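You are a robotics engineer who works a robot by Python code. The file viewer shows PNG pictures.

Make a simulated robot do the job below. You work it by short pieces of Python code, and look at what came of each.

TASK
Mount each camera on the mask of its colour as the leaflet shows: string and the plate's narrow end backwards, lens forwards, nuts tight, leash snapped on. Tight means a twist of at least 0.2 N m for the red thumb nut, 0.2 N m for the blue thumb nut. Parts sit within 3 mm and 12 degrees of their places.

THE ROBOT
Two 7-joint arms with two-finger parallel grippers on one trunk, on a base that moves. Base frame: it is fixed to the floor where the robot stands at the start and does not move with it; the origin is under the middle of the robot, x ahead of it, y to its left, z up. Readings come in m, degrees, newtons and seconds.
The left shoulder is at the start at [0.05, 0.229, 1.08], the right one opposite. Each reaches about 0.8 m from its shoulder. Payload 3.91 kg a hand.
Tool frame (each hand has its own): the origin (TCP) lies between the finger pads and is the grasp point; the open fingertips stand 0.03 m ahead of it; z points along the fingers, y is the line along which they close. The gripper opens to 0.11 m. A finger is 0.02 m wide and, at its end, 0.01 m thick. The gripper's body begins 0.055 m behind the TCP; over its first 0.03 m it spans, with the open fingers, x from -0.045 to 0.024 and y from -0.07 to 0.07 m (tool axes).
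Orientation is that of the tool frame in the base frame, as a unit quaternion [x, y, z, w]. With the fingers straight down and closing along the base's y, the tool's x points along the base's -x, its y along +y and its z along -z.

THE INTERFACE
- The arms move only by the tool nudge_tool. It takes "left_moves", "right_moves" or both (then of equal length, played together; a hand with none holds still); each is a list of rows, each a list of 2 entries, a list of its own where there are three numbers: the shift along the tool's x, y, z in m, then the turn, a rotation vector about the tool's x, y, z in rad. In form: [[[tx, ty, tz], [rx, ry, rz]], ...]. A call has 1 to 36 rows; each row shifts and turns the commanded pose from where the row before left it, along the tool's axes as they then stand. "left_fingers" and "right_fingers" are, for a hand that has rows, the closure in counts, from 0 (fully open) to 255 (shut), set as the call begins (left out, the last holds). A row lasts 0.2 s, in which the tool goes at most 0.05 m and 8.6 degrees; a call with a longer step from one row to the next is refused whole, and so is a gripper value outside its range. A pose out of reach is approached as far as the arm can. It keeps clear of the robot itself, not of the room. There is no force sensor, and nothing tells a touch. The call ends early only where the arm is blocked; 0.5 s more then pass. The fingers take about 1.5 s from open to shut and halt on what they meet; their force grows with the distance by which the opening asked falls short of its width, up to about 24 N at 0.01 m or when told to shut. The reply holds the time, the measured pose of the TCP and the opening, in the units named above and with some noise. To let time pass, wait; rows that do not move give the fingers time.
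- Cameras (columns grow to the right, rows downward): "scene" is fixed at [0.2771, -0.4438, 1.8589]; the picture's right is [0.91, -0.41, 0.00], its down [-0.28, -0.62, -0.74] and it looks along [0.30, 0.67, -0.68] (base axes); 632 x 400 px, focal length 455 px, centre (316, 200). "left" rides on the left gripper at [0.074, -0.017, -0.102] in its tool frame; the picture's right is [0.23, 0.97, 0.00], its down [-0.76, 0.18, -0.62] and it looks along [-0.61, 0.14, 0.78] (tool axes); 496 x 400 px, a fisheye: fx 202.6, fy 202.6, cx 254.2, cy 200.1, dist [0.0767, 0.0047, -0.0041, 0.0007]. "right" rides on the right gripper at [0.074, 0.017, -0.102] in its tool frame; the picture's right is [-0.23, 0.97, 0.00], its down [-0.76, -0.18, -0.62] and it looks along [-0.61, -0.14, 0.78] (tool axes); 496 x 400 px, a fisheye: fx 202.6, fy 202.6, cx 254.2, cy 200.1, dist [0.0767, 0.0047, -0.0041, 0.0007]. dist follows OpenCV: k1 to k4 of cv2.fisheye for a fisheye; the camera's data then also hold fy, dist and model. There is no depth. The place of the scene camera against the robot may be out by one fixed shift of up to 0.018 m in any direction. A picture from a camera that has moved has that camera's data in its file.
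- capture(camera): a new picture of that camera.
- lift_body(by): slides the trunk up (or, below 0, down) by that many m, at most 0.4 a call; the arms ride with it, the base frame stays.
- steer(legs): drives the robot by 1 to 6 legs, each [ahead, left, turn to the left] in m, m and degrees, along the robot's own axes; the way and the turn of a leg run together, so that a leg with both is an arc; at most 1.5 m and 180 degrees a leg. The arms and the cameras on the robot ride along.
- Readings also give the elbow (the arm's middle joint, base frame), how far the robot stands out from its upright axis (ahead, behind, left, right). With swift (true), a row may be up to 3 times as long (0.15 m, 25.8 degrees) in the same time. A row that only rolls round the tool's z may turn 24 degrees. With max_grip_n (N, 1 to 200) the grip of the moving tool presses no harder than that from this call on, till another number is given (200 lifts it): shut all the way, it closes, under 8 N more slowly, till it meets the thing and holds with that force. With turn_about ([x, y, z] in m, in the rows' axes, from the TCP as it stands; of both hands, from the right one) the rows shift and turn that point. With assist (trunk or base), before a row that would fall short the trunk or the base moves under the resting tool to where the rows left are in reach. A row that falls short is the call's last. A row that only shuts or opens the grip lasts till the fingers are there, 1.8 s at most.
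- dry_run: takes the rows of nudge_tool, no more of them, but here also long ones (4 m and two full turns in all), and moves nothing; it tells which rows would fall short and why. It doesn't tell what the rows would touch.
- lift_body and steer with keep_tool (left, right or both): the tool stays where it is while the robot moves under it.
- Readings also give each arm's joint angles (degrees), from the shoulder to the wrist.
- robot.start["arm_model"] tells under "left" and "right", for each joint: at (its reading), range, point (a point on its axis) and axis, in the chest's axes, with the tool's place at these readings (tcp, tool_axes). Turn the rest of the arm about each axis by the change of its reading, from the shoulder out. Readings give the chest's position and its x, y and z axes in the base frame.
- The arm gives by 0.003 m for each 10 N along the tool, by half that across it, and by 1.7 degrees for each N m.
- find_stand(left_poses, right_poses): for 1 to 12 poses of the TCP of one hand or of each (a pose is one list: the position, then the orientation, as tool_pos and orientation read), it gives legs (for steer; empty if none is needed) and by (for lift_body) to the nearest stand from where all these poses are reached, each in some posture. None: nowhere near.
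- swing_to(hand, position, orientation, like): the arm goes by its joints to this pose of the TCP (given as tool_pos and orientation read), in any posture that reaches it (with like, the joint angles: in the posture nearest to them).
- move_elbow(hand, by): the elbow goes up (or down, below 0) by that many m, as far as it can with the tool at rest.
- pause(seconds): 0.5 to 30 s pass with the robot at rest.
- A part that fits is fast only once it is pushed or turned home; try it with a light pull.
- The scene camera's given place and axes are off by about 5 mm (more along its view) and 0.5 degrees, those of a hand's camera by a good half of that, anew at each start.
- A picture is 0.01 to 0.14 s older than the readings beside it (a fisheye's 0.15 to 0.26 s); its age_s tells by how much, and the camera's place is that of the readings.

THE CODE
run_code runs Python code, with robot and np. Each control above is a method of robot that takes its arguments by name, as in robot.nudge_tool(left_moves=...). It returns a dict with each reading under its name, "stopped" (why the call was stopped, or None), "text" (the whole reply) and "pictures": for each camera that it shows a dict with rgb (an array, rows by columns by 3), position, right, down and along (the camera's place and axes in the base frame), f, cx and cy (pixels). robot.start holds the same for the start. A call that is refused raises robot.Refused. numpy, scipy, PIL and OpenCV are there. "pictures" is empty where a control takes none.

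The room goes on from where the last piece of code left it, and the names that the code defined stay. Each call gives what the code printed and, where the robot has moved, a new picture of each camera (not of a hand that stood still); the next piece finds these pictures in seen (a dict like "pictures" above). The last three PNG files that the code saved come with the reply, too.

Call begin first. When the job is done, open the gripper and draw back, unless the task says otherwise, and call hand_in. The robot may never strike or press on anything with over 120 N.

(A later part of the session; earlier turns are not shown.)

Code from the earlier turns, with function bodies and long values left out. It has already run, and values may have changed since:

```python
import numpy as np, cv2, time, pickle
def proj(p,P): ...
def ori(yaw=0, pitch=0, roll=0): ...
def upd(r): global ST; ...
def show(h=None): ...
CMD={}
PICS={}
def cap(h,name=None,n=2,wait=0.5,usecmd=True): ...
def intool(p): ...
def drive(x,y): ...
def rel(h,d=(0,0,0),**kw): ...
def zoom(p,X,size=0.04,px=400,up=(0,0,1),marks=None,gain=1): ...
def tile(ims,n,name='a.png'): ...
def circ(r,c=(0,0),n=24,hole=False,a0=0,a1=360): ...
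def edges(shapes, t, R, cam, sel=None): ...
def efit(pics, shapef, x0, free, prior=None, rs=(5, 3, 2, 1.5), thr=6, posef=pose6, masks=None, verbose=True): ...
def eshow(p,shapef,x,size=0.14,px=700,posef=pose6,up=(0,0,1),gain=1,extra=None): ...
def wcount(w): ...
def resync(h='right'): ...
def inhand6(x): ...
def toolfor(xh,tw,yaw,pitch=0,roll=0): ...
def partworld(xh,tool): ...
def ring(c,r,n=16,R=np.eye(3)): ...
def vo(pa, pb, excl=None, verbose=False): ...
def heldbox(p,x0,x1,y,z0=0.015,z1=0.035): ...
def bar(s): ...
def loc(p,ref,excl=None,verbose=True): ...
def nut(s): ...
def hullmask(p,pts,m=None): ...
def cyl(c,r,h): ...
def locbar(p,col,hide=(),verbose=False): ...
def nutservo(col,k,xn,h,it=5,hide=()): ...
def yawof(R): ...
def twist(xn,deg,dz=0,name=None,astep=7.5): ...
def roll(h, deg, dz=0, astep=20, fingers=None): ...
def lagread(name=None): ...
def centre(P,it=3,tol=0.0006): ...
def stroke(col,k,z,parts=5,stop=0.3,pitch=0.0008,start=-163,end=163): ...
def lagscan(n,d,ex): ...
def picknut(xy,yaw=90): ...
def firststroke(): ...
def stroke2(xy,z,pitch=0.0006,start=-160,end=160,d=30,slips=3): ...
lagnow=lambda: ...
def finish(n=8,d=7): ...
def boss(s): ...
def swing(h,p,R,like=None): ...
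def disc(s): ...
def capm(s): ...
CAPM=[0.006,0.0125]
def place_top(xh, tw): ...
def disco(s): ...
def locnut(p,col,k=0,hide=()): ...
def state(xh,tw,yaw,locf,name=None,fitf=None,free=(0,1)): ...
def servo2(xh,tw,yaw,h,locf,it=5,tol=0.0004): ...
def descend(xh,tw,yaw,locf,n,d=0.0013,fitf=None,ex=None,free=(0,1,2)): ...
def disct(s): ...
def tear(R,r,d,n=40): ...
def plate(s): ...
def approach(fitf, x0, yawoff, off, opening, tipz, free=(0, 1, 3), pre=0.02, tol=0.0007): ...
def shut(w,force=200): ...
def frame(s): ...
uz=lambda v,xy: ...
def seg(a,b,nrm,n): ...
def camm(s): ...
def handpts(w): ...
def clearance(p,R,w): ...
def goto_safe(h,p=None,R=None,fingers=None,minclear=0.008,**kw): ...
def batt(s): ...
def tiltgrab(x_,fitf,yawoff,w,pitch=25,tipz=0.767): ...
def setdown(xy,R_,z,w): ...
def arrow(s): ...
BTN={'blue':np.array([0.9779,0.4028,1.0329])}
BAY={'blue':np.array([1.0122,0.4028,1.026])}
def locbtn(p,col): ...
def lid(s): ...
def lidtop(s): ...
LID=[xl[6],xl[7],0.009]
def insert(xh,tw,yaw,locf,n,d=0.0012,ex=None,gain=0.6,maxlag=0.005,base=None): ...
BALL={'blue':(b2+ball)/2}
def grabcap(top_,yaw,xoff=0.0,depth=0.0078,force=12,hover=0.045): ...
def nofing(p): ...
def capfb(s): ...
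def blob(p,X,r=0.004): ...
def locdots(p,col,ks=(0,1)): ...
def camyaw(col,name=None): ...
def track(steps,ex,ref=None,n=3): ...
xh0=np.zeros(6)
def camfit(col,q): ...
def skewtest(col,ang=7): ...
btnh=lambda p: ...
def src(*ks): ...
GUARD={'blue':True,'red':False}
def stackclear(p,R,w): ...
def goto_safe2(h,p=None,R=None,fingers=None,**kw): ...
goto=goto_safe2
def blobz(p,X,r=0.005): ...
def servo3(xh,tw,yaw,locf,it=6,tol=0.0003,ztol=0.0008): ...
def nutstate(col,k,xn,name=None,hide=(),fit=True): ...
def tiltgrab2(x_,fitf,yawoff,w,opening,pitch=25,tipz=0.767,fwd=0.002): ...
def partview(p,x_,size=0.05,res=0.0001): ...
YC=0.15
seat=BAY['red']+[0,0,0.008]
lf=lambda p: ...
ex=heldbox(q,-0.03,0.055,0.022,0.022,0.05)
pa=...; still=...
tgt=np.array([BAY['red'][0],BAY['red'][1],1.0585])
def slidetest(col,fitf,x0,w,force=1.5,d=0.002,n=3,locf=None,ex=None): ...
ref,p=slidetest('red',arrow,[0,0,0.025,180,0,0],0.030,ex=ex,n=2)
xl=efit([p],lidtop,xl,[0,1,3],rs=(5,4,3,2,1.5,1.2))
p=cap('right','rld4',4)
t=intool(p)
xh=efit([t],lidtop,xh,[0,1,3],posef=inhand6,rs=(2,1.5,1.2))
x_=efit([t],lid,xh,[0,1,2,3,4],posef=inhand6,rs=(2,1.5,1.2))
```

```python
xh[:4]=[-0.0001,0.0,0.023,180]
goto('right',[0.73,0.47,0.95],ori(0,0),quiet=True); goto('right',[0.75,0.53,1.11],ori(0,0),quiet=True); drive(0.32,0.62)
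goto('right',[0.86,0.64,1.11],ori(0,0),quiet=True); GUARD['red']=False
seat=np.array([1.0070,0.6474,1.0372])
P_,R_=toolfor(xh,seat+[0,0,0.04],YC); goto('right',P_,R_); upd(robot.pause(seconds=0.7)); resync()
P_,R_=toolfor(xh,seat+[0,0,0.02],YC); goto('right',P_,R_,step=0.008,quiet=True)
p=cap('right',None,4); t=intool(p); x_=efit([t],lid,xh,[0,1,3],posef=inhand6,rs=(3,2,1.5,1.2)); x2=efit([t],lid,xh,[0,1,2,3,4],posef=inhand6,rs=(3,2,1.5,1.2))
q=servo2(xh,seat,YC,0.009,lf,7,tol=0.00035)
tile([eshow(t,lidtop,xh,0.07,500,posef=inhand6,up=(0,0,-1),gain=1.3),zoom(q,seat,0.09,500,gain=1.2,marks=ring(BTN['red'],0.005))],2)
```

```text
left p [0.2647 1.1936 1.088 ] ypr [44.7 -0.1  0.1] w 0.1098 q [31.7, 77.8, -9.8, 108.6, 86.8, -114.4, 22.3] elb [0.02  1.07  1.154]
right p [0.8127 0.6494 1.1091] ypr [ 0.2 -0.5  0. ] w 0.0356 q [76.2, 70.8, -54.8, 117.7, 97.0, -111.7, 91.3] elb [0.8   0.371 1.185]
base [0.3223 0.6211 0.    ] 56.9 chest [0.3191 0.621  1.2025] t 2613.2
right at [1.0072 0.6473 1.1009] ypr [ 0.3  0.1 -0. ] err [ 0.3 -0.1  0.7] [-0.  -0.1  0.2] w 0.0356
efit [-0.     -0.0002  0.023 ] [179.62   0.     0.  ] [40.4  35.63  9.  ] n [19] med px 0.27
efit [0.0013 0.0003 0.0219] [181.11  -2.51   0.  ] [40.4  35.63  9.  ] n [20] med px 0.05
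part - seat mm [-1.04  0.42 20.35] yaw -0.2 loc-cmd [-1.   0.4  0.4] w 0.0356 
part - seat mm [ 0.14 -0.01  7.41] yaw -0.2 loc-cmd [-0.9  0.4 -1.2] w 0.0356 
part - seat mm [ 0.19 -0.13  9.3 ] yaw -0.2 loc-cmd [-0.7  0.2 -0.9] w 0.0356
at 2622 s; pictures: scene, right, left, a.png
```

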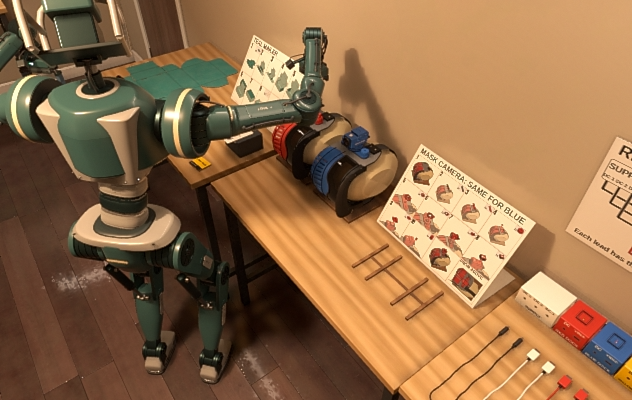

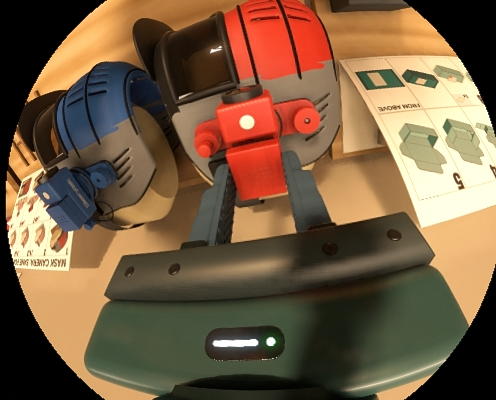

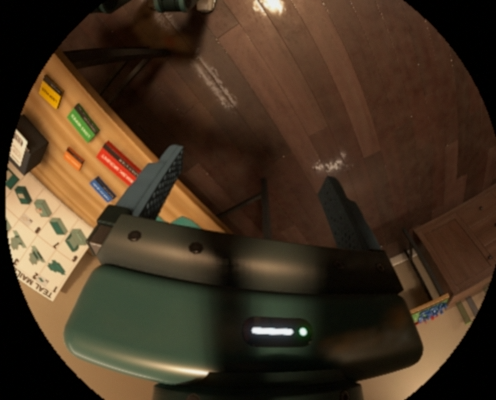

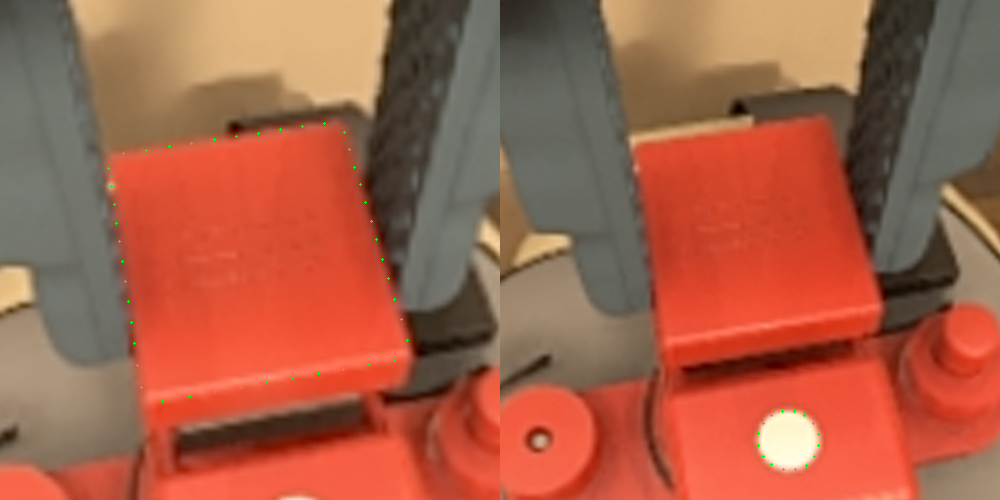

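```python
ex=heldbox(q,-0.03,0.055,0.024,0.02,0.05)
def lower(xh,seat,yaw,locf,ex,n,d=0.0012,corr_above=0.005,fitf=None,maxlag=0.006,nstill=2):
    pa=cap('right',None,2,usecmd=False); q,e,dy=state(xh,seat,yaw,locf); still=0
    for i in range(n):
        c=np.clip(-0.5*e[:2],-0.0005,0.0005) if (e[2]>corr_above and np.linalg.norm(e[:2])>0.0003) else np.zeros(2)
        rel('right',(c[0],c[1],-d),n=2,quiet=True,tol=0.02); q,e,dy=state(xh,seat,yaw,locf,'last',fitf=fitf,free=(2,)); dp,da=vo(pa,PICS['last'],ex); pa=PICS['last']; print('      moved',(dp*1000).round(2),da.round(2))
        still=still+1 if dp[2]>-0.00025 else 0
        if (still>=nstill and i>=2) or q['tool'][0][2]-CMD['right'][0][2]>maxlag: break
    return q
q=lower(xh,seat,YC,lf,ex,14,fitf=lid,maxlag=0.0045)
tile([zoom(q,seat,0.09,600,gain=1.2,marks=ring(BTN['red'],0.005))],1)
```

```text
part - seat mm [ 0.14 -0.08  9.2 ] yaw -0.2 loc-cmd [-0.8  0.3 -1. ] w 0.0356 
part - seat mm [ 0.15 -0.1   9.2 ] yaw -0.2 loc-cmd [-0.8  0.3  0.2] w 0.0356 slip [0.   0.   0.01]
      moved [-0.01 -0.09  0.05] [ 0.   -0.01 -0.01]
part - seat mm [0.58 0.69 7.52] yaw -0.2 loc-cmd [-0.3  1.1 -0.3] w 0.0356 slip [0.  0.  0.1]
      moved [ 0.48  0.52 -1.98] [ 0.1  -0.05  0.02]
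part - seat mm [ 0.01 -0.01  6.12] yaw -0.2 loc-cmd [-0.6  0.7 -0.5] w 0.0356 slip [0.   0.   0.13]
      moved [-0.63 -0.65 -1.06] [0.02 0.05 0.02]
part - seat mm [ 0.25 -0.09  4.41] yaw -0.2 loc-cmd [-0.4  0.6 -1. ] w 0.0356 slip [0.   0.   0.07]
      moved [-0.1  -0.07 -0.97] [ 0.02 -0.1  -0.  ]
part - seat mm [ 0.1  -0.12  3.84] yaw -0.3 loc-cmd [-0.5  0.6 -0.4] w 0.0356 slip [0.   0.   0.04]
      moved [ 0.06 -0.12 -0.96] [0.03 0.03 0.  ]
part - seat mm [ 0.29 -0.16  2.29] yaw -0.2 loc-cmd [-0.4  0.6 -0.8] w 0.0356 slip [ 0.   0.  -0.1]
      moved [-0.03 -0.14 -0.97] [ 0.04 -0.    0.01]
part - seat mm [ 0.06 -0.11  1.78] yaw -0.1 loc-cmd [-0.6  0.6 -0.1] w 0.0356 slip [ 0.   0.  -0.1]
      moved [ 0.02 -0.05 -1.03] [0.02 0.04 0.01]
part - seat mm [-0.06 -0.2   1.28] yaw -0.3 loc-cmd [-0.7  0.5  0.6] w 0.0356 slip [0.   0.   0.17]
      moved [ 0.2  -0.08 -1.1 ] [-0.    0.1  -0.01]
part - seat mm [-0.01 -0.17 -0.42] yaw -0.2 loc-cmd [-0.7  0.6  0.1] w 0.0356 slip [0.   0.   0.28]
      moved [ 0.1  -0.07 -1.35] [0.04 0.08 0.01]
part - seat mm [ 0.55  0.1  -0.43] yaw -0.2 loc-cmd [-0.1  0.8  1.3] w 0.0356 slip [0.   0.   0.08]
      moved [ 0.32  0.23 -0.07] [ 0.08  0.04 -0.03]
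part - seat mm [ 0.43  0.1  -0.06] yaw -0.3 loc-cmd [-0.2  0.8  2.9] w 0.0356 slip [0.   0.   0.12]
      moved [-0.16 -0.13  0.11] [ 0.11 -0.11 -0.  ]
at 2634 s; pictures: scene, right, a.png
```

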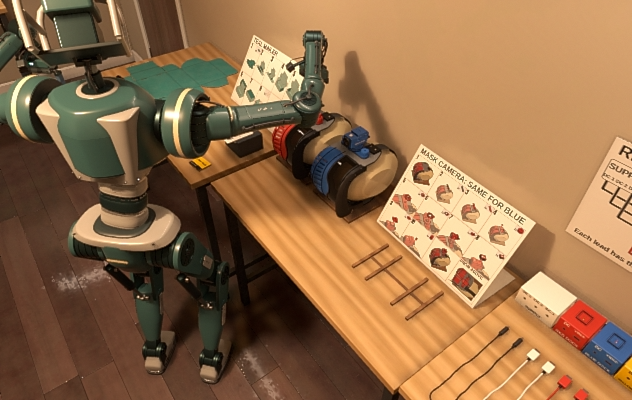

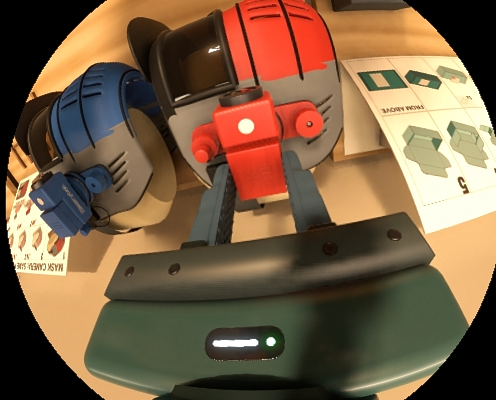

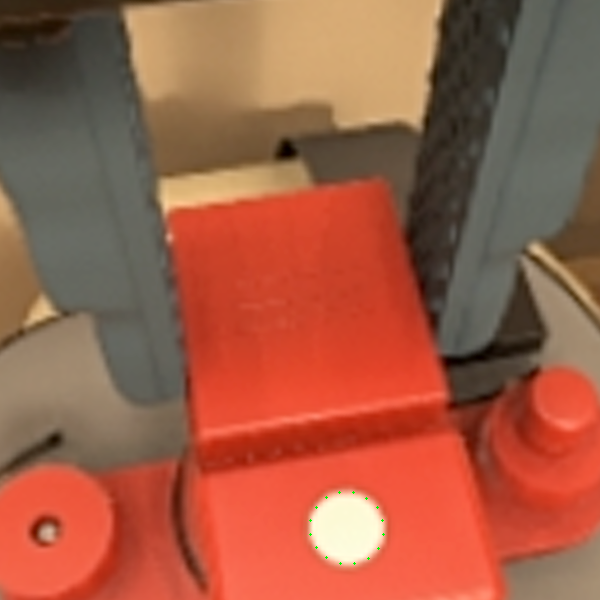

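```python
ref,p=track([-0.0012,-0.0012,0.002,0.002],ex)
goto('right',fingers=wcount(0.046),hold=4,quiet=True,tol=0.02)
rel('right',(0,0,0.008),step=0.004,quiet=True,tol=0.02); resync()
tgt=np.array([1.0072,0.6474,1.0605]); q=servo2(xh0,tgt,180,0.0,lf,4,tol=0.0005)
ref,p=slidetest('red',lidtop,[0,0,0.0235,180,0,0]+LID,0.036,ex=ex,n=2)
tile([zoom(lf(x),seat,0.08,500,gain=1.3,marks=edges(lidtop(LID),seat+[0.0003,0,0],np.eye(3),x['position'])[0]) for x in (ref,p)],2)
```

```text
cmd [ 0.   0.  -1.2] moved [-0.03 -0.07 -0.  ] turn [ 0.02 -0.05 -0.01] read-cmd [-1.4  1.1  4. ] w 0.0356
cmd [ 0.   0.  -2.4] moved [-0.07 -0.12  0.  ] turn [ 0.06 -0.13 -0.02] read-cmd [-1.4  1.1  5.2] w 0.0356
cmd [ 0.   0.  -0.4] moved [-0.01 -0.07 -0.07] turn [ 0.01 -0.11 -0.02] read-cmd [-1.4  1.1  3.2] w 0.0356
cmd [0.  0.  1.6] moved [ 0.    0.05 -0.11] turn [-0.07 -0.13 -0.04] read-cmd [-0.8  1.6  0.7] w 0.0356
part - seat mm [-0.16  0.16  5.43] yaw -0.1 loc-cmd [ 0.1 -0.3 -0. ] w 0.0455 
part - seat mm [ 0.77 -0.37  0.36] yaw -0.2 loc-cmd [ 0.9 -0.7  0.4] w 0.0455 
part - seat mm [-0.07  0.29 -0.64] yaw -0.1 loc-cmd [ 0.6 -0.3 -0.4] w 0.0455 
w 0.0362
cmd [0. 0. 2.] moved [-0.27 -0.    1.7 ] turn [-0.03 -0.16 -0.02] read-cmd [ 1.4 -0.4  0.5] w 0.0362
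   part sank in the hand by mm 1.87
cmd [0. 0. 2.] moved [-0.72  0.15  3.5 ] turn [-0.1  -0.14 -0.01] read-cmd [ 0.8 -0.  -1.6] w 0.0362
   part sank in the hand by mm 3.00
at 2651 s; pictures: scene, right, a.png
```

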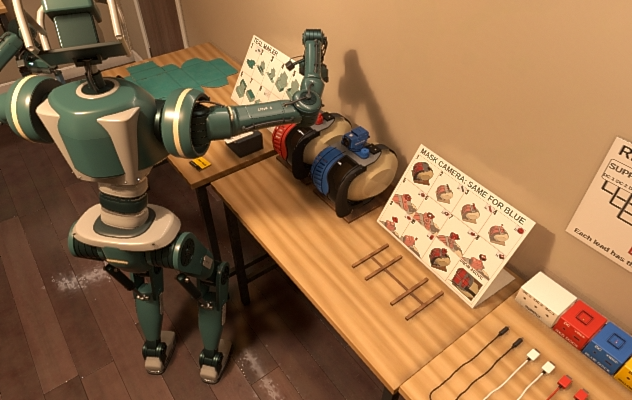

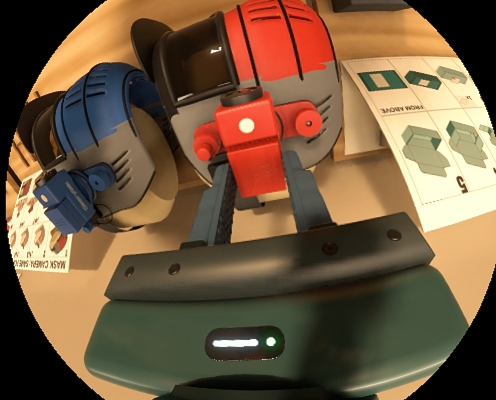

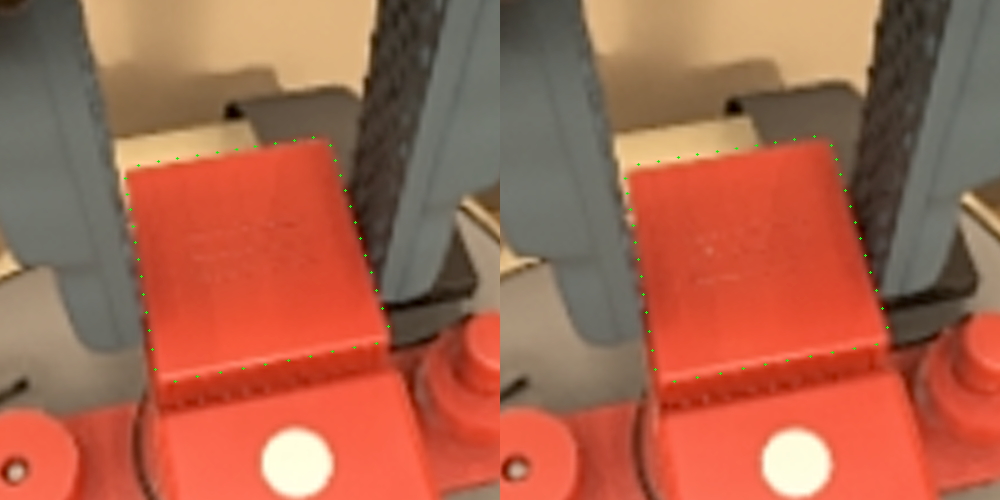

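```python
goto('right',fingers=wcount(0.05),hold=4,quiet=True,max_grip_n=200)
rel('right',(0,0,0.035),step=0.012,quiet=True); resync(); lf=lambda p:locdots(p,'red')
goto('right',[0.997,0.592,1.095],ori(90,0),fingers=wcount(0.028),quiet=True)
xc,p=grabcap([0.9971,0.6011,1.0036],90,-0.003,force=12)
ims=[eshow(intool(p),capm,xc,0.04,450,posef=inhand6,up=(0,0,-1),gain=1.3)]
goto('right',[1.016,0.594,1.05],step=0.008,quiet=True); goto('right',[1.054,0.601,1.05],step=0.008,quiet=True); goto('right',[1.056,0.607,1.05],ori(180,0),quiet=True); p=resync()
p=cap('right','rkp0',5); t=intool(p)
xc2=efit([t],capfb,[xc[0],0,xc[2],0,0,0]+CAPM,[0],posef=inhand6,rs=(3,2,1.5),masks=[nofing(t)])
ims.append(eshow(t,capm,xc2,0.04,450,posef=inhand6,up=(0,0,-1),gain=1.3))
goto('right',[1.052,0.6474,1.053],step=0.008,quiet=True); p=cap('right','rkp1',5,usecmd=False); t=intool(p)
x_=efit([t],capfb,xc2,[0],posef=inhand6,rs=(3,2,1.5),masks=[nofing(t)])
ims.append(eshow(t,capm,x_,0.04,450,posef=inhand6,up=(0,0,-1),gain=1.3))
ims.append(zoom(lf(p),BALL['red'],0.10,450,gain=1.3,marks=BALL['red']))
tile(ims,4); show('right')
```

```text
right at [0.9967 0.5969 1.0498] ypr [90.   0.1 -0.2] err [-0.4 -1.2  1.2] [ 0.1 -0.2  0. ] w 0.0273
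cap - tcp [-0.72  0.27 -0.03]
right at [0.9985 0.5977 1.036 ] ypr [90.   0.1 -0.2] err [ 1.4 -0.4  0.2] [0. 0. 0.] w 0.0122
efit [-0.0019 -0.0005  0.0222] [0. 0. 0.] [ 6.  12.5] n [8] med px 0.28
x before grip -0.003180591842544419
efit [-0.002   0.      0.0222] [0. 0. 0.] [ 6.  12.5] n [19] med px 0.38
efit [-0.0016  0.      0.0222] [0. 0. 0.] [ 6.  12.5] n [20] med px 0.35
right p [1.0517 0.648  1.0511] ypr [-179.9    0.3   -0.2] w 0.0122 q [82.7, 53.9, -66.4, 54.6, 76.3, -102.0, -137.0] elb [0.823 0.461 1.184]
at 2674 s; pictures: scene, right, a.png
```

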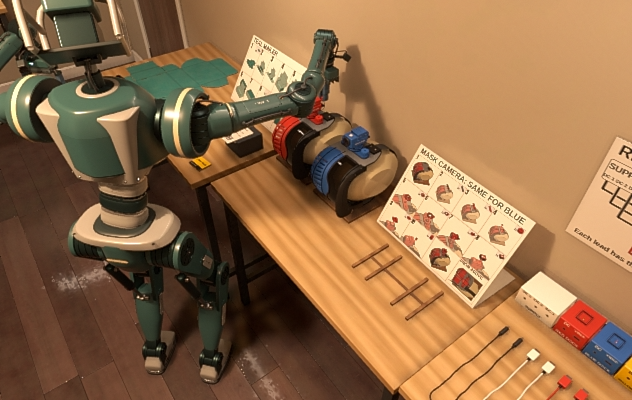

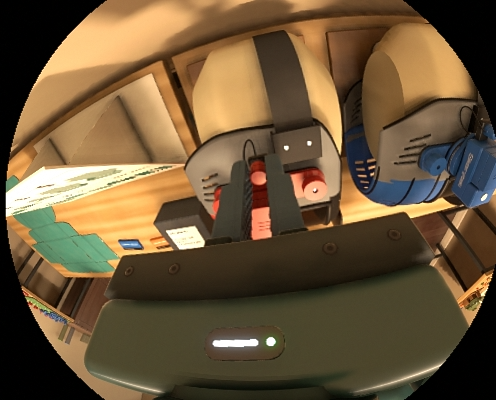

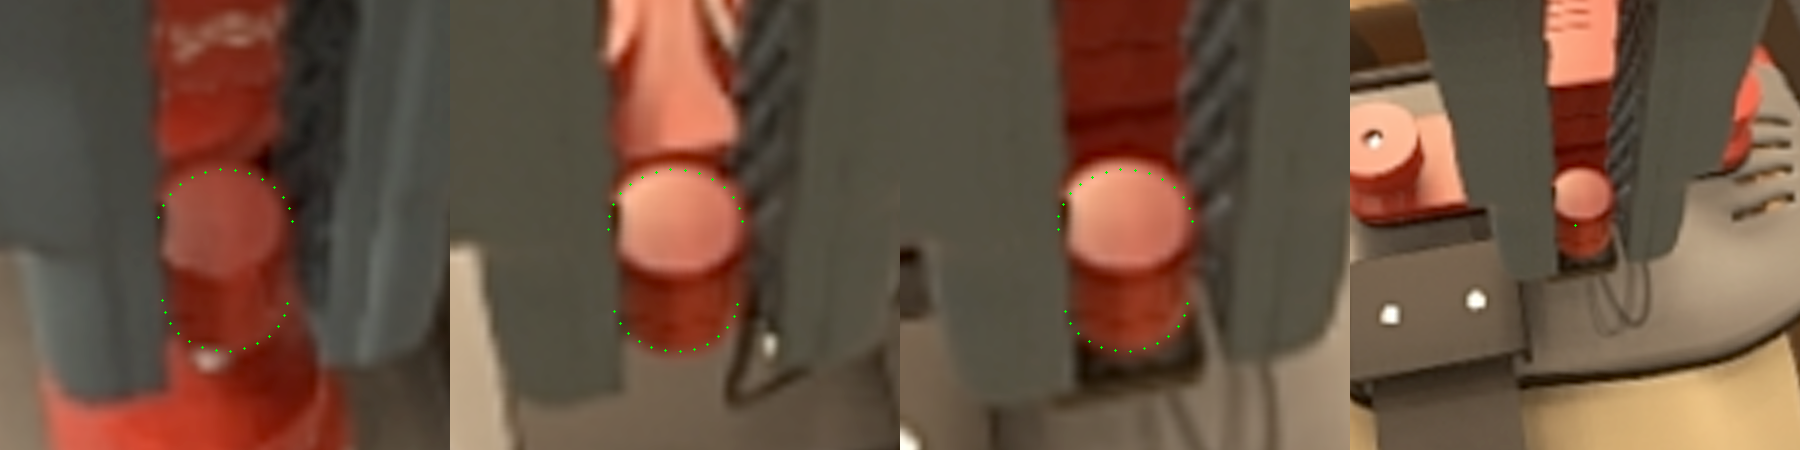

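```python
ims=[]
M=np.vstack([ring((-0.0018,-0.0002,0.0356),0.006,36),ring((-0.0018,-0.0002,0.0221),0.0052,36)])
for k in ('kp0','rkp0','kp1','rkp1'):
    ims.append(zoom(intool(PICS[k]),(0,0,0.028),0.03,480,up=(0,0,-1),gain=1.5,marks=M))
tile(ims,4)
```

```text
at 2674 s; pictures: a.png
```

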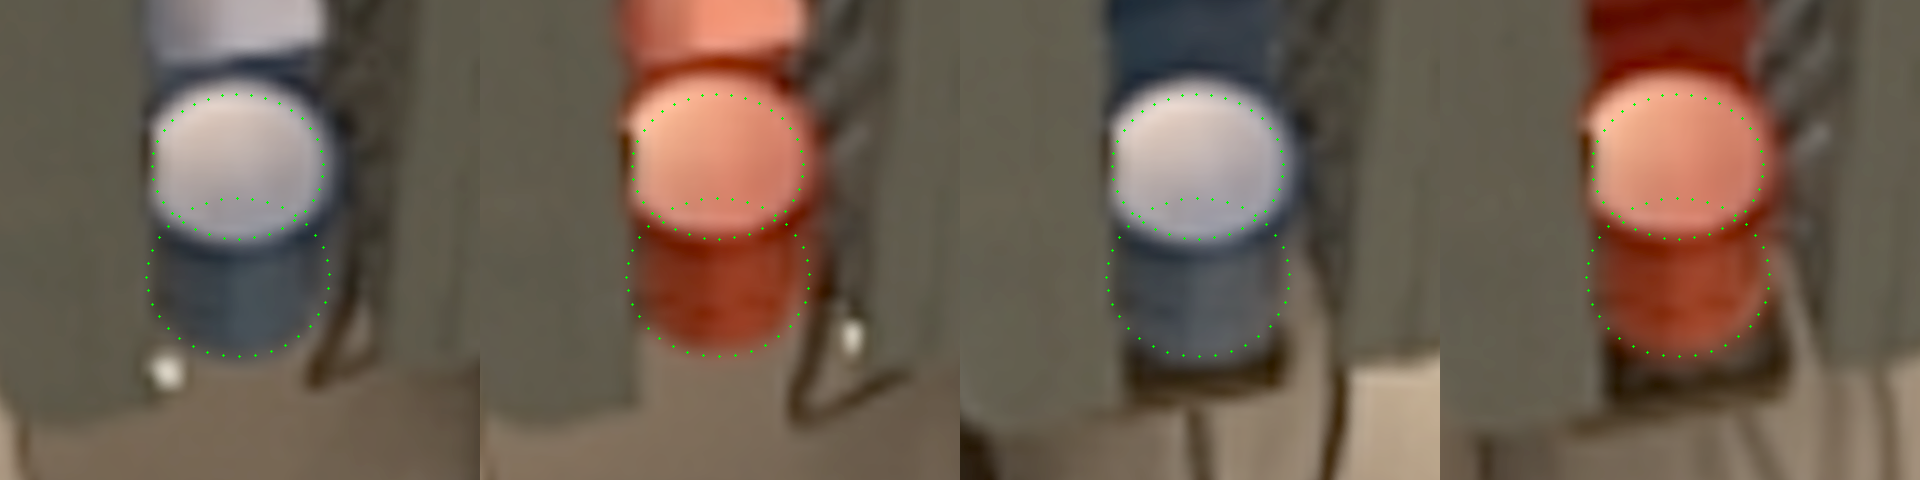

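```python
xh=np.array([-0.0017,-0.0002,0.0348,0,0,0]+CAPM); seat=np.array([*BALL['red'][:2],1.0018])
goto('right',fingers=255,hold=4,quiet=True,max_grip_n=2.5); print(ST['right_width'])
q=servo2(xh,seat,0,0.0105,lf,7,tol=0.0003)
ex=proj(q,np.array([[x,y,z] for x in (0.95,1.07) for y in (0.630,0.68) for z in (0.98,1.045)]))
ims=[zoom(intool(q),(0,0,0.028),0.03,360,up=(0,0,-1),gain=1.7,marks=M)]
pa=cap('right',None,2,usecmd=False); q,e,dy=state(xh,seat,0,lf)
for i in range(8):
    c=np.clip(-0.5*e[:2],-0.0004,0.0004) if (e[2]>0.006 and np.linalg.norm(e[:2])>0.0003) else np.zeros(2)
    rel('right',(c[0],c[1],-0.001),n=2,quiet=True,tol=0.02); q,e,dy=state(xh,seat,0,lf,'last'); dp,da=vo(pa,PICS['last'],ex); pa=PICS['last']; print('      moved',(dp*1000).round(2),da.round(2))
    if i%2: ims.append(zoom(intool(q),(0,0,0.028),0.03,360,up=(0,0,-1),gain=1.7,marks=M))
    if e[2]<0.0025: break
ims.append(zoom(intool(q),(0,0,0.028),0.03,360,up=(0,0,-1),gain=1.7,marks=M))
tile(ims,3)
```

```text
0.0122
part - seat mm [ 5.69  0.62 14.29] yaw 0.1 loc-cmd [-2.2  0.3 -2.1] w 0.0122 
part - seat mm [ 1.29  0.26 12.14] yaw 0.1 loc-cmd [-0.9  0.6 -0.5] w 0.0122 
part - seat mm [-0.44 -0.07 10.39] yaw 0.0 loc-cmd [-1.3  0.6 -0.6] w 0.0122 
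part - seat mm [-0.44 -0.   10.44] yaw 0.1 loc-cmd [-1.6  0.6 -0.6] w 0.0122 
part - seat mm [ 1.49  0.51 10.69] yaw 0.1 loc-cmd [-0.   1.1 -0.4] w 0.0122 
part - seat mm [-0.46 -0.32 10.2 ] yaw 0.0 loc-cmd [-0.5  0.8 -0.7] w 0.0122 
part - seat mm [-0.53 -0.22 10.19] yaw 0.1 loc-cmd [-0.9  0.6 -0.9] w 0.0122 
part - seat mm [-0.53 -0.23 10.19] yaw 0.1 loc-cmd [-0.9  0.6 -0.9] w 0.0122 
part - seat mm [-0.08 -0.17 10.09] yaw 0.1 loc-cmd [-0.7  0.6 -0. ] w 0.0122 
      moved [ 0.24  0.08 -0.06] [ 0.03 -0.02  0.01]
part - seat mm [-0.32 -0.3   8.47] yaw 0.0 loc-cmd [-1.   0.4 -0.7] w 0.0122 
      moved [ 0.   -0.08 -0.84] [ 0.05 -0.04 -0.01]
part - seat mm [-0.51  0.28  7.45] yaw 0.0 loc-cmd [-1.3  0.9 -0.7] w 0.0122 
      moved [-0.33  0.09 -1.05] [ 0.13 -0.06 -0.05]
part - seat mm [-0.22 -0.02  6.6 ] yaw 0.1 loc-cmd [-1.2  0.7 -0.5] w 0.0122 
      moved [ 0.28 -0.2  -0.21] [ 0.05 -0.07  0.03]
part - seat mm [-0.3  -0.01  5.51] yaw 0.0 loc-cmd [-1.3  0.8 -0.6] w 0.0122 
      moved [-0.15 -0.23 -0.9 ] [ 0.09 -0.09 -0.01]
part - seat mm [0.28 0.18 4.71] yaw 0.1 loc-cmd [-0.7  0.9 -0.4] w 0.0122 
      moved [ 0.12  0.18 -1.06] [ 0.06 -0.09  0.01]
part - seat mm [0.08 0.12 3.34] yaw 0.0 loc-cmd [-0.9  0.9 -0.8] w 0.0122 
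      moved [-0.05 -0.13 -0.7 ] [ 0.08 -0.07 -0.01]
part - seat mm [ 0.7  -0.38  1.64] yaw 0.1 loc-cmd [-0.3  0.3 -1.5] w 0.0123 
      moved [ 0.23 -0.36 -0.91] [ 0.14 -0.21  0.1 ]
at 2695 s; pictures: scene, right, a.png
```

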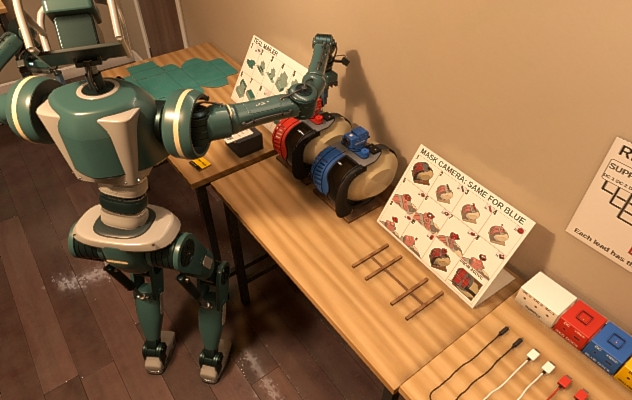

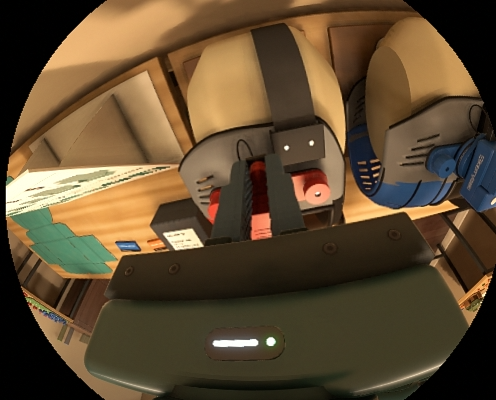

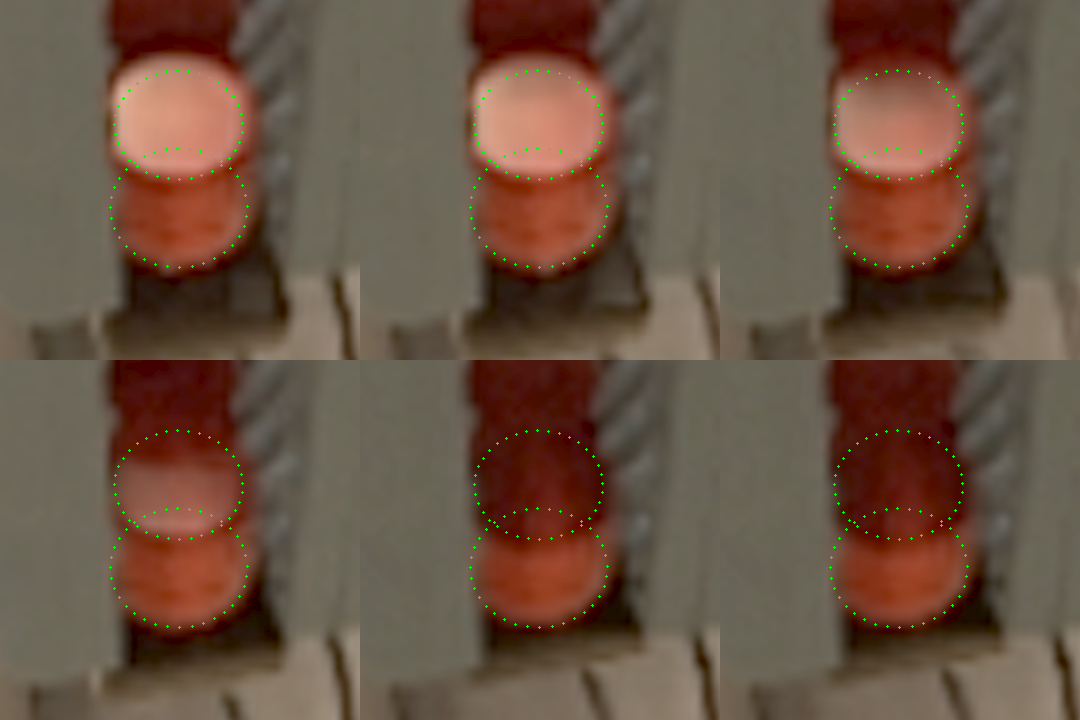

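```python
ims=[]; ref=cap('right',None,4,usecmd=False); X=(1.03,0.6474,1.015)
ML=np.array([[1.0275,0.6474+s,1.0372] for s in np.linspace(-0.02,0.02,21)])
for i in range(5):
    ref,p=track([-0.0009],ex,ref=ref); q=lf(p); print('   part-seat',((partworld(xh,q['tool'])[0]-seat)*1000).round(2))
    ims.append(np.vstack([zoom(intool(p),(0,0,0.028),0.03,360,up=(0,0,-1),gain=1.7,marks=M),zoom(q,X,0.07,360,gain=1.6,marks=ML)]))
tile(ims,5)
```

```text
cmd [ 0.   0.  -0.9] moved [ 0.06 -0.05  0.04] turn [ 0.02 -0.01 -0.01] read-cmd [ 0.9  1.3 -0.6] w 0.0122
   part-seat [ 0.95 -0.4   1.63]
cmd [ 0.   0.  -0.9] moved [-0.05  0.02 -0.2 ] turn [ 0.05 -0.07 -0.04] read-cmd [-0.   0.6 -0. ] w 0.0123
   part-seat [ 0.8  -0.27  1.32]
cmd [ 0.   0.  -0.9] moved [-0.83  0.59 -1.15] turn [ 0.   -0.02 -0.02] read-cmd [-0.4  1.6 -0.3] w 0.0123
   part-seat [-0.1   0.14  0.15]
cmd [ 0.   0.  -0.9] moved [-0.67  0.64 -1.54] turn [ 0.06 -0.07  0.02] read-cmd [-0.2  0.8  0.5] w 0.0123
   part-seat [0.16 0.25 0.02]
cmd [ 0.   0.  -0.9] moved [-0.68  0.63 -1.79] turn [ 0.06 -0.2  -0.06] read-cmd [-0.5  1.   0.5] w 0.0123
   part-seat [-0.01  0.3  -0.9 ]
at 2701 s; pictures: scene, a.png
```

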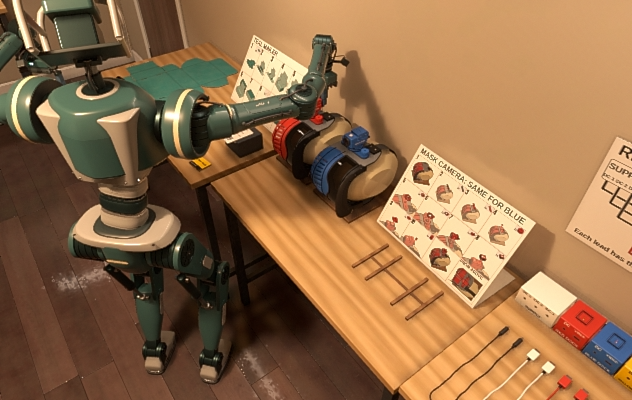

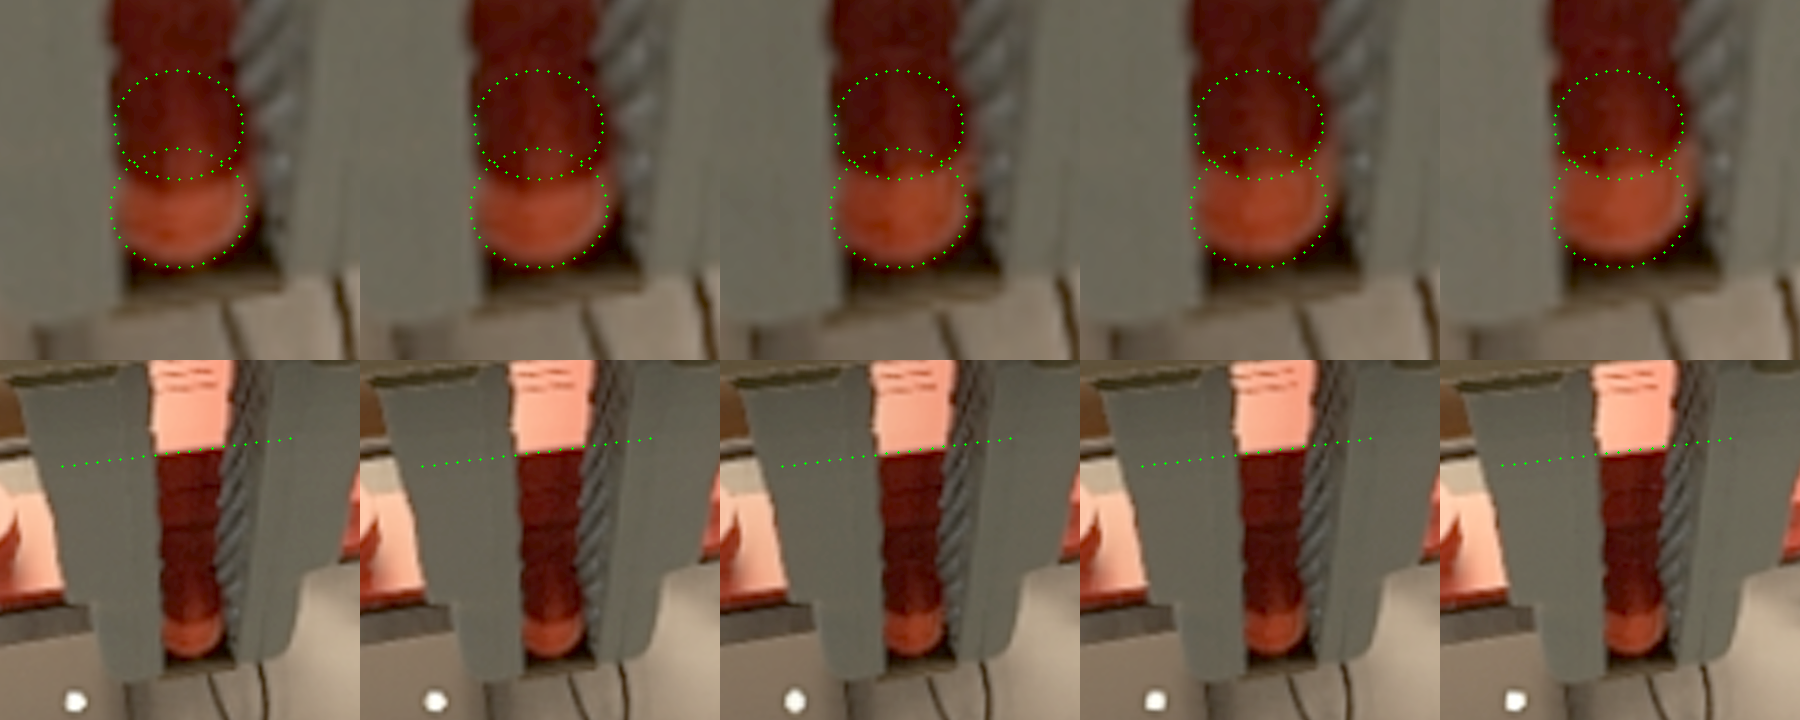

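```python
rel('right',(0,0,0.001),n=2,quiet=True,tol=0.02); goto('right',fingers=255,hold=4,quiet=True,max_grip_n=1.5,tol=0.02)
ims=[]; X=(1.036,0.6474,1.015); MR=np.vstack([ring((*BALL['red'][:2],1.016),0.006,24),ML])
ref=cap('right',None,4,usecmd=False); ims.append(zoom(lf(ref),X,0.07,450,gain=1.8,marks=MR))
for i in range(3):
    ref,p=track([0.002],ex,ref=ref); ims.append(zoom(lf(p),X,0.07,450,gain=1.8,marks=MR))
tile(ims,4)
```

```text
cmd [0. 0. 2.] moved [-0.18  0.05  0.1 ] turn [-0.11  0.06  0.05] read-cmd [-0.9  0.8 -2.3] w 0.0123
cmd [0. 0. 2.] moved [ 0.16 -0.1   2.21] turn [-0.08  0.3   0.08] read-cmd [-0.5  0.7 -2.6] w 0.0127
cmd [0. 0. 2.] moved [0.42 0.03 3.59] turn [-0.2   0.32  0.12] read-cmd [ 0.4  1.4 -1.2] w 0.0124
at 2707 s; pictures: scene, right, a.png
```

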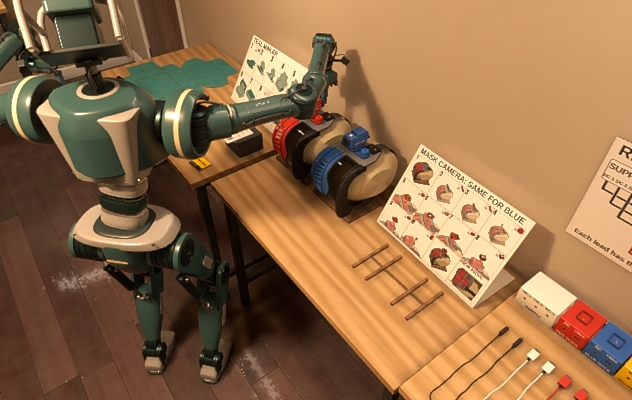

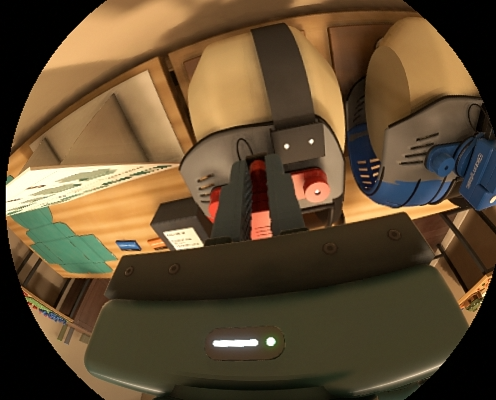

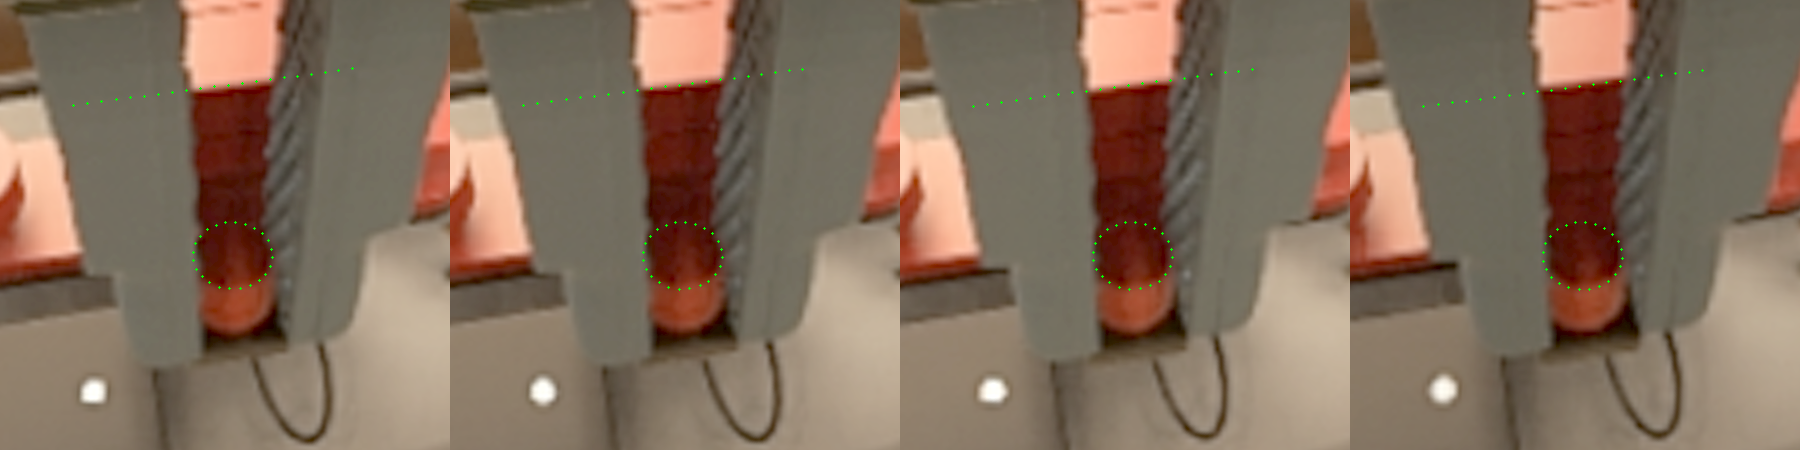

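```python
goto('right',fingers=wcount(0.03),hold=5,quiet=True,max_grip_n=20,tol=0.02)
rel('right',(0.002,0,0.04),step=0.01,quiet=True); resync()
skewtest('red')
```

```text
tcp [0.9936 0.6476 1.035 ]
button [0.9735 0.6471 1.0328] cap [1.0419 0.6475 1.016 ] yaw 0.3
w 0.0421
button [0.9734 0.647  1.0328] cap [1.0417 0.6476 1.016 ] yaw 0.5
at 2719 s; pictures: scene, right, a.png
```

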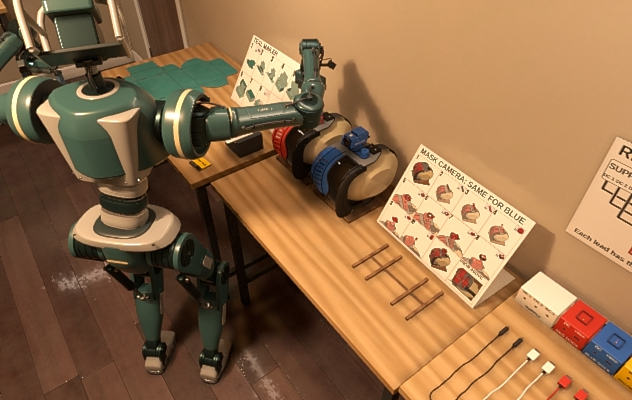

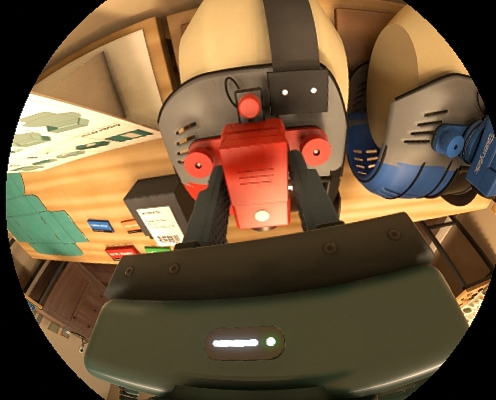

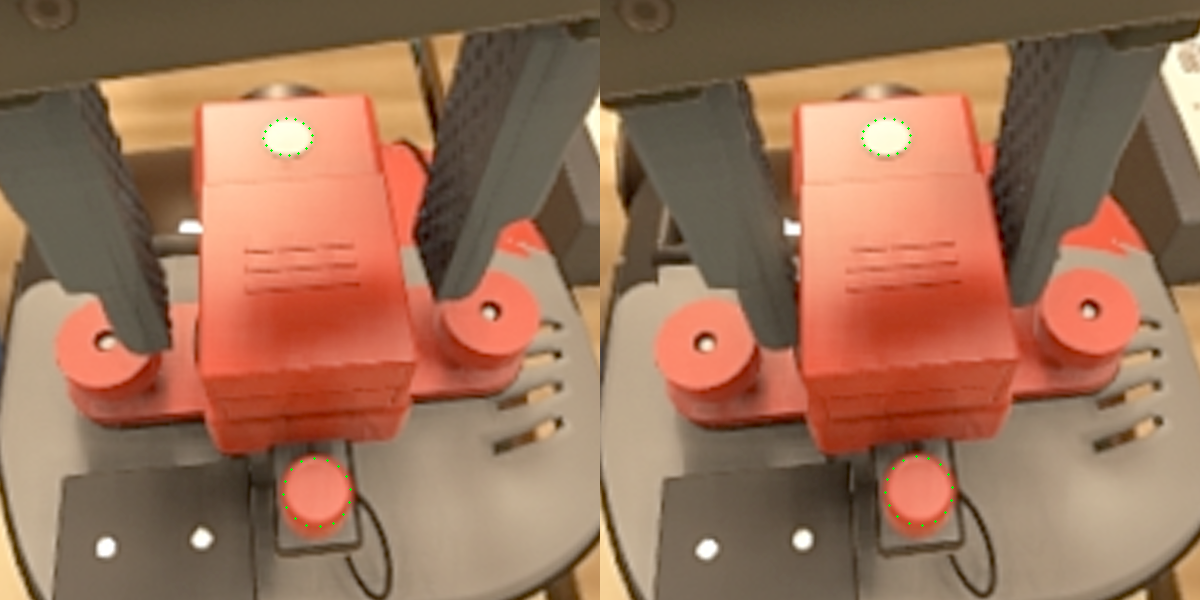

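```python
goto('right',fingers=wcount(0.05),hold=4,quiet=True,max_grip_n=20)
goto('right',None,ori(180.3,0),quiet=True,n=3)
tgt=np.array([0.9951,0.6472,1.036]); q=servo2(xh0,tgt,0,0.0,lf,tol=0.0005,it=3)
ex=proj(q,np.array([[x,y,z] for x in (0.95,1.07) for y in (0.622,0.676) for z in (0.98,1.045)]))
btnf=lambda s:[(*circ(0.00503,n=32),None,0)]
ref,p=slidetest('red',btnf,[-0.022,0,0.003,0,0,0],0.040,force=2,ex=ex,n=2)
goto('right',fingers=wcount(0.056),hold=5,quiet=True,max_grip_n=20,tol=0.02)
rel('right',(0,0,0.04),step=0.01,quiet=True,tol=0.02); goto('right',(1.045,0.6474,1.08),ori(180,0),fingers=wcount(0.022),hold=2,quiet=True); resync()
goto('right',(1.045,0.6474,1.045),step=0.008,quiet=True)
tgt=np.array([1.0447,0.6475,1.0385]); q=servo2(xh0,tgt,0,0.0,lf,tol=0.0005,it=5)
goto('right',fingers=wcount(0.016),hold=3,quiet=True,max_grip_n=1); goto('right',fingers=255,hold=8,quiet=True,max_grip_n=1); print('w',ST['right_width'])
ex=proj(q,np.array([[x,y,z] for x in (0.95,1.07) for y in (0.630,0.68) for z in (0.98,1.045)]))
ims=[]; ref=cap('right',None,4,usecmd=False); ims.append(zoom(lf(ref),X,0.07,450,gain=1.8,marks=MR))
for i in range(3):
    ref,p=track([0.002],ex,ref=ref); ims.append(zoom(lf(p),X,0.07,450,gain=1.8,marks=MR))
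tile(ims,4)
```

```text
part - seat mm [-1.1   0.12 -0.73] yaw 0.4 loc-cmd [-1.1  0.  -0.7] w 0.049 
part - seat mm [ 0.19  0.19 -0.2 ] yaw 0.4 loc-cmd [-0.9  0.2 -0.9] w 0.049 
w 0.04
cmd [0. 0. 2.] moved [-0.09  0.09  1.11] turn [-0.1   0.13  0.01] read-cmd [-0.4  1.3 -0.8] w 0.04
   part sank in the hand by mm 1.68
cmd [0. 0. 2.] moved [ 0.01 -0.06  3.87] turn [0.03 0.05 0.  ] read-cmd [-1.5  0.1 -0.1] w 0.04
   part sank in the hand by mm 3.98
part - seat mm [1.08 0.42 9.18] yaw -0.1 loc-cmd [0.8 0.5 2.7] w 0.0218 
part - seat mm [-0.55 -0.35 -1.38] yaw -0.1 loc-cmd [0.2 0.2 1.3] w 0.0218 
part - seat mm [-0.84 -0.23 -0.43] yaw -0.0 loc-cmd [-0.6 -0.1  0.9] w 0.0218 
part - seat mm [1.14 0.24 0.49] yaw -0.1 loc-cmd [0.8 0.2 1.5] w 0.0218 
part - seat mm [0.65 0.79 0.94] yaw -0.1 loc-cmd [1.4 1.  2.4] w 0.0218 
w 0.0122
cmd [0. 0. 2.] moved [-0.01 -0.02  0.13] turn [-0.05  0.06  0.02] read-cmd [1.6 0.5 0.7] w 0.0122
cmd [0. 0. 2.] moved [ 0.17 -0.03  3.  ] turn [-0.08  0.35 -0.04] read-cmd [2.  0.3 1.4] w 0.0123
cmd [0. 0. 2.] moved [ 0.62 -0.17  5.9 ] turn [ 0.06  0.41 -0.05] read-cmd [1.4 2.1 1.6] w 0.0123
at 2749 s; pictures: scene, right, a.png
```

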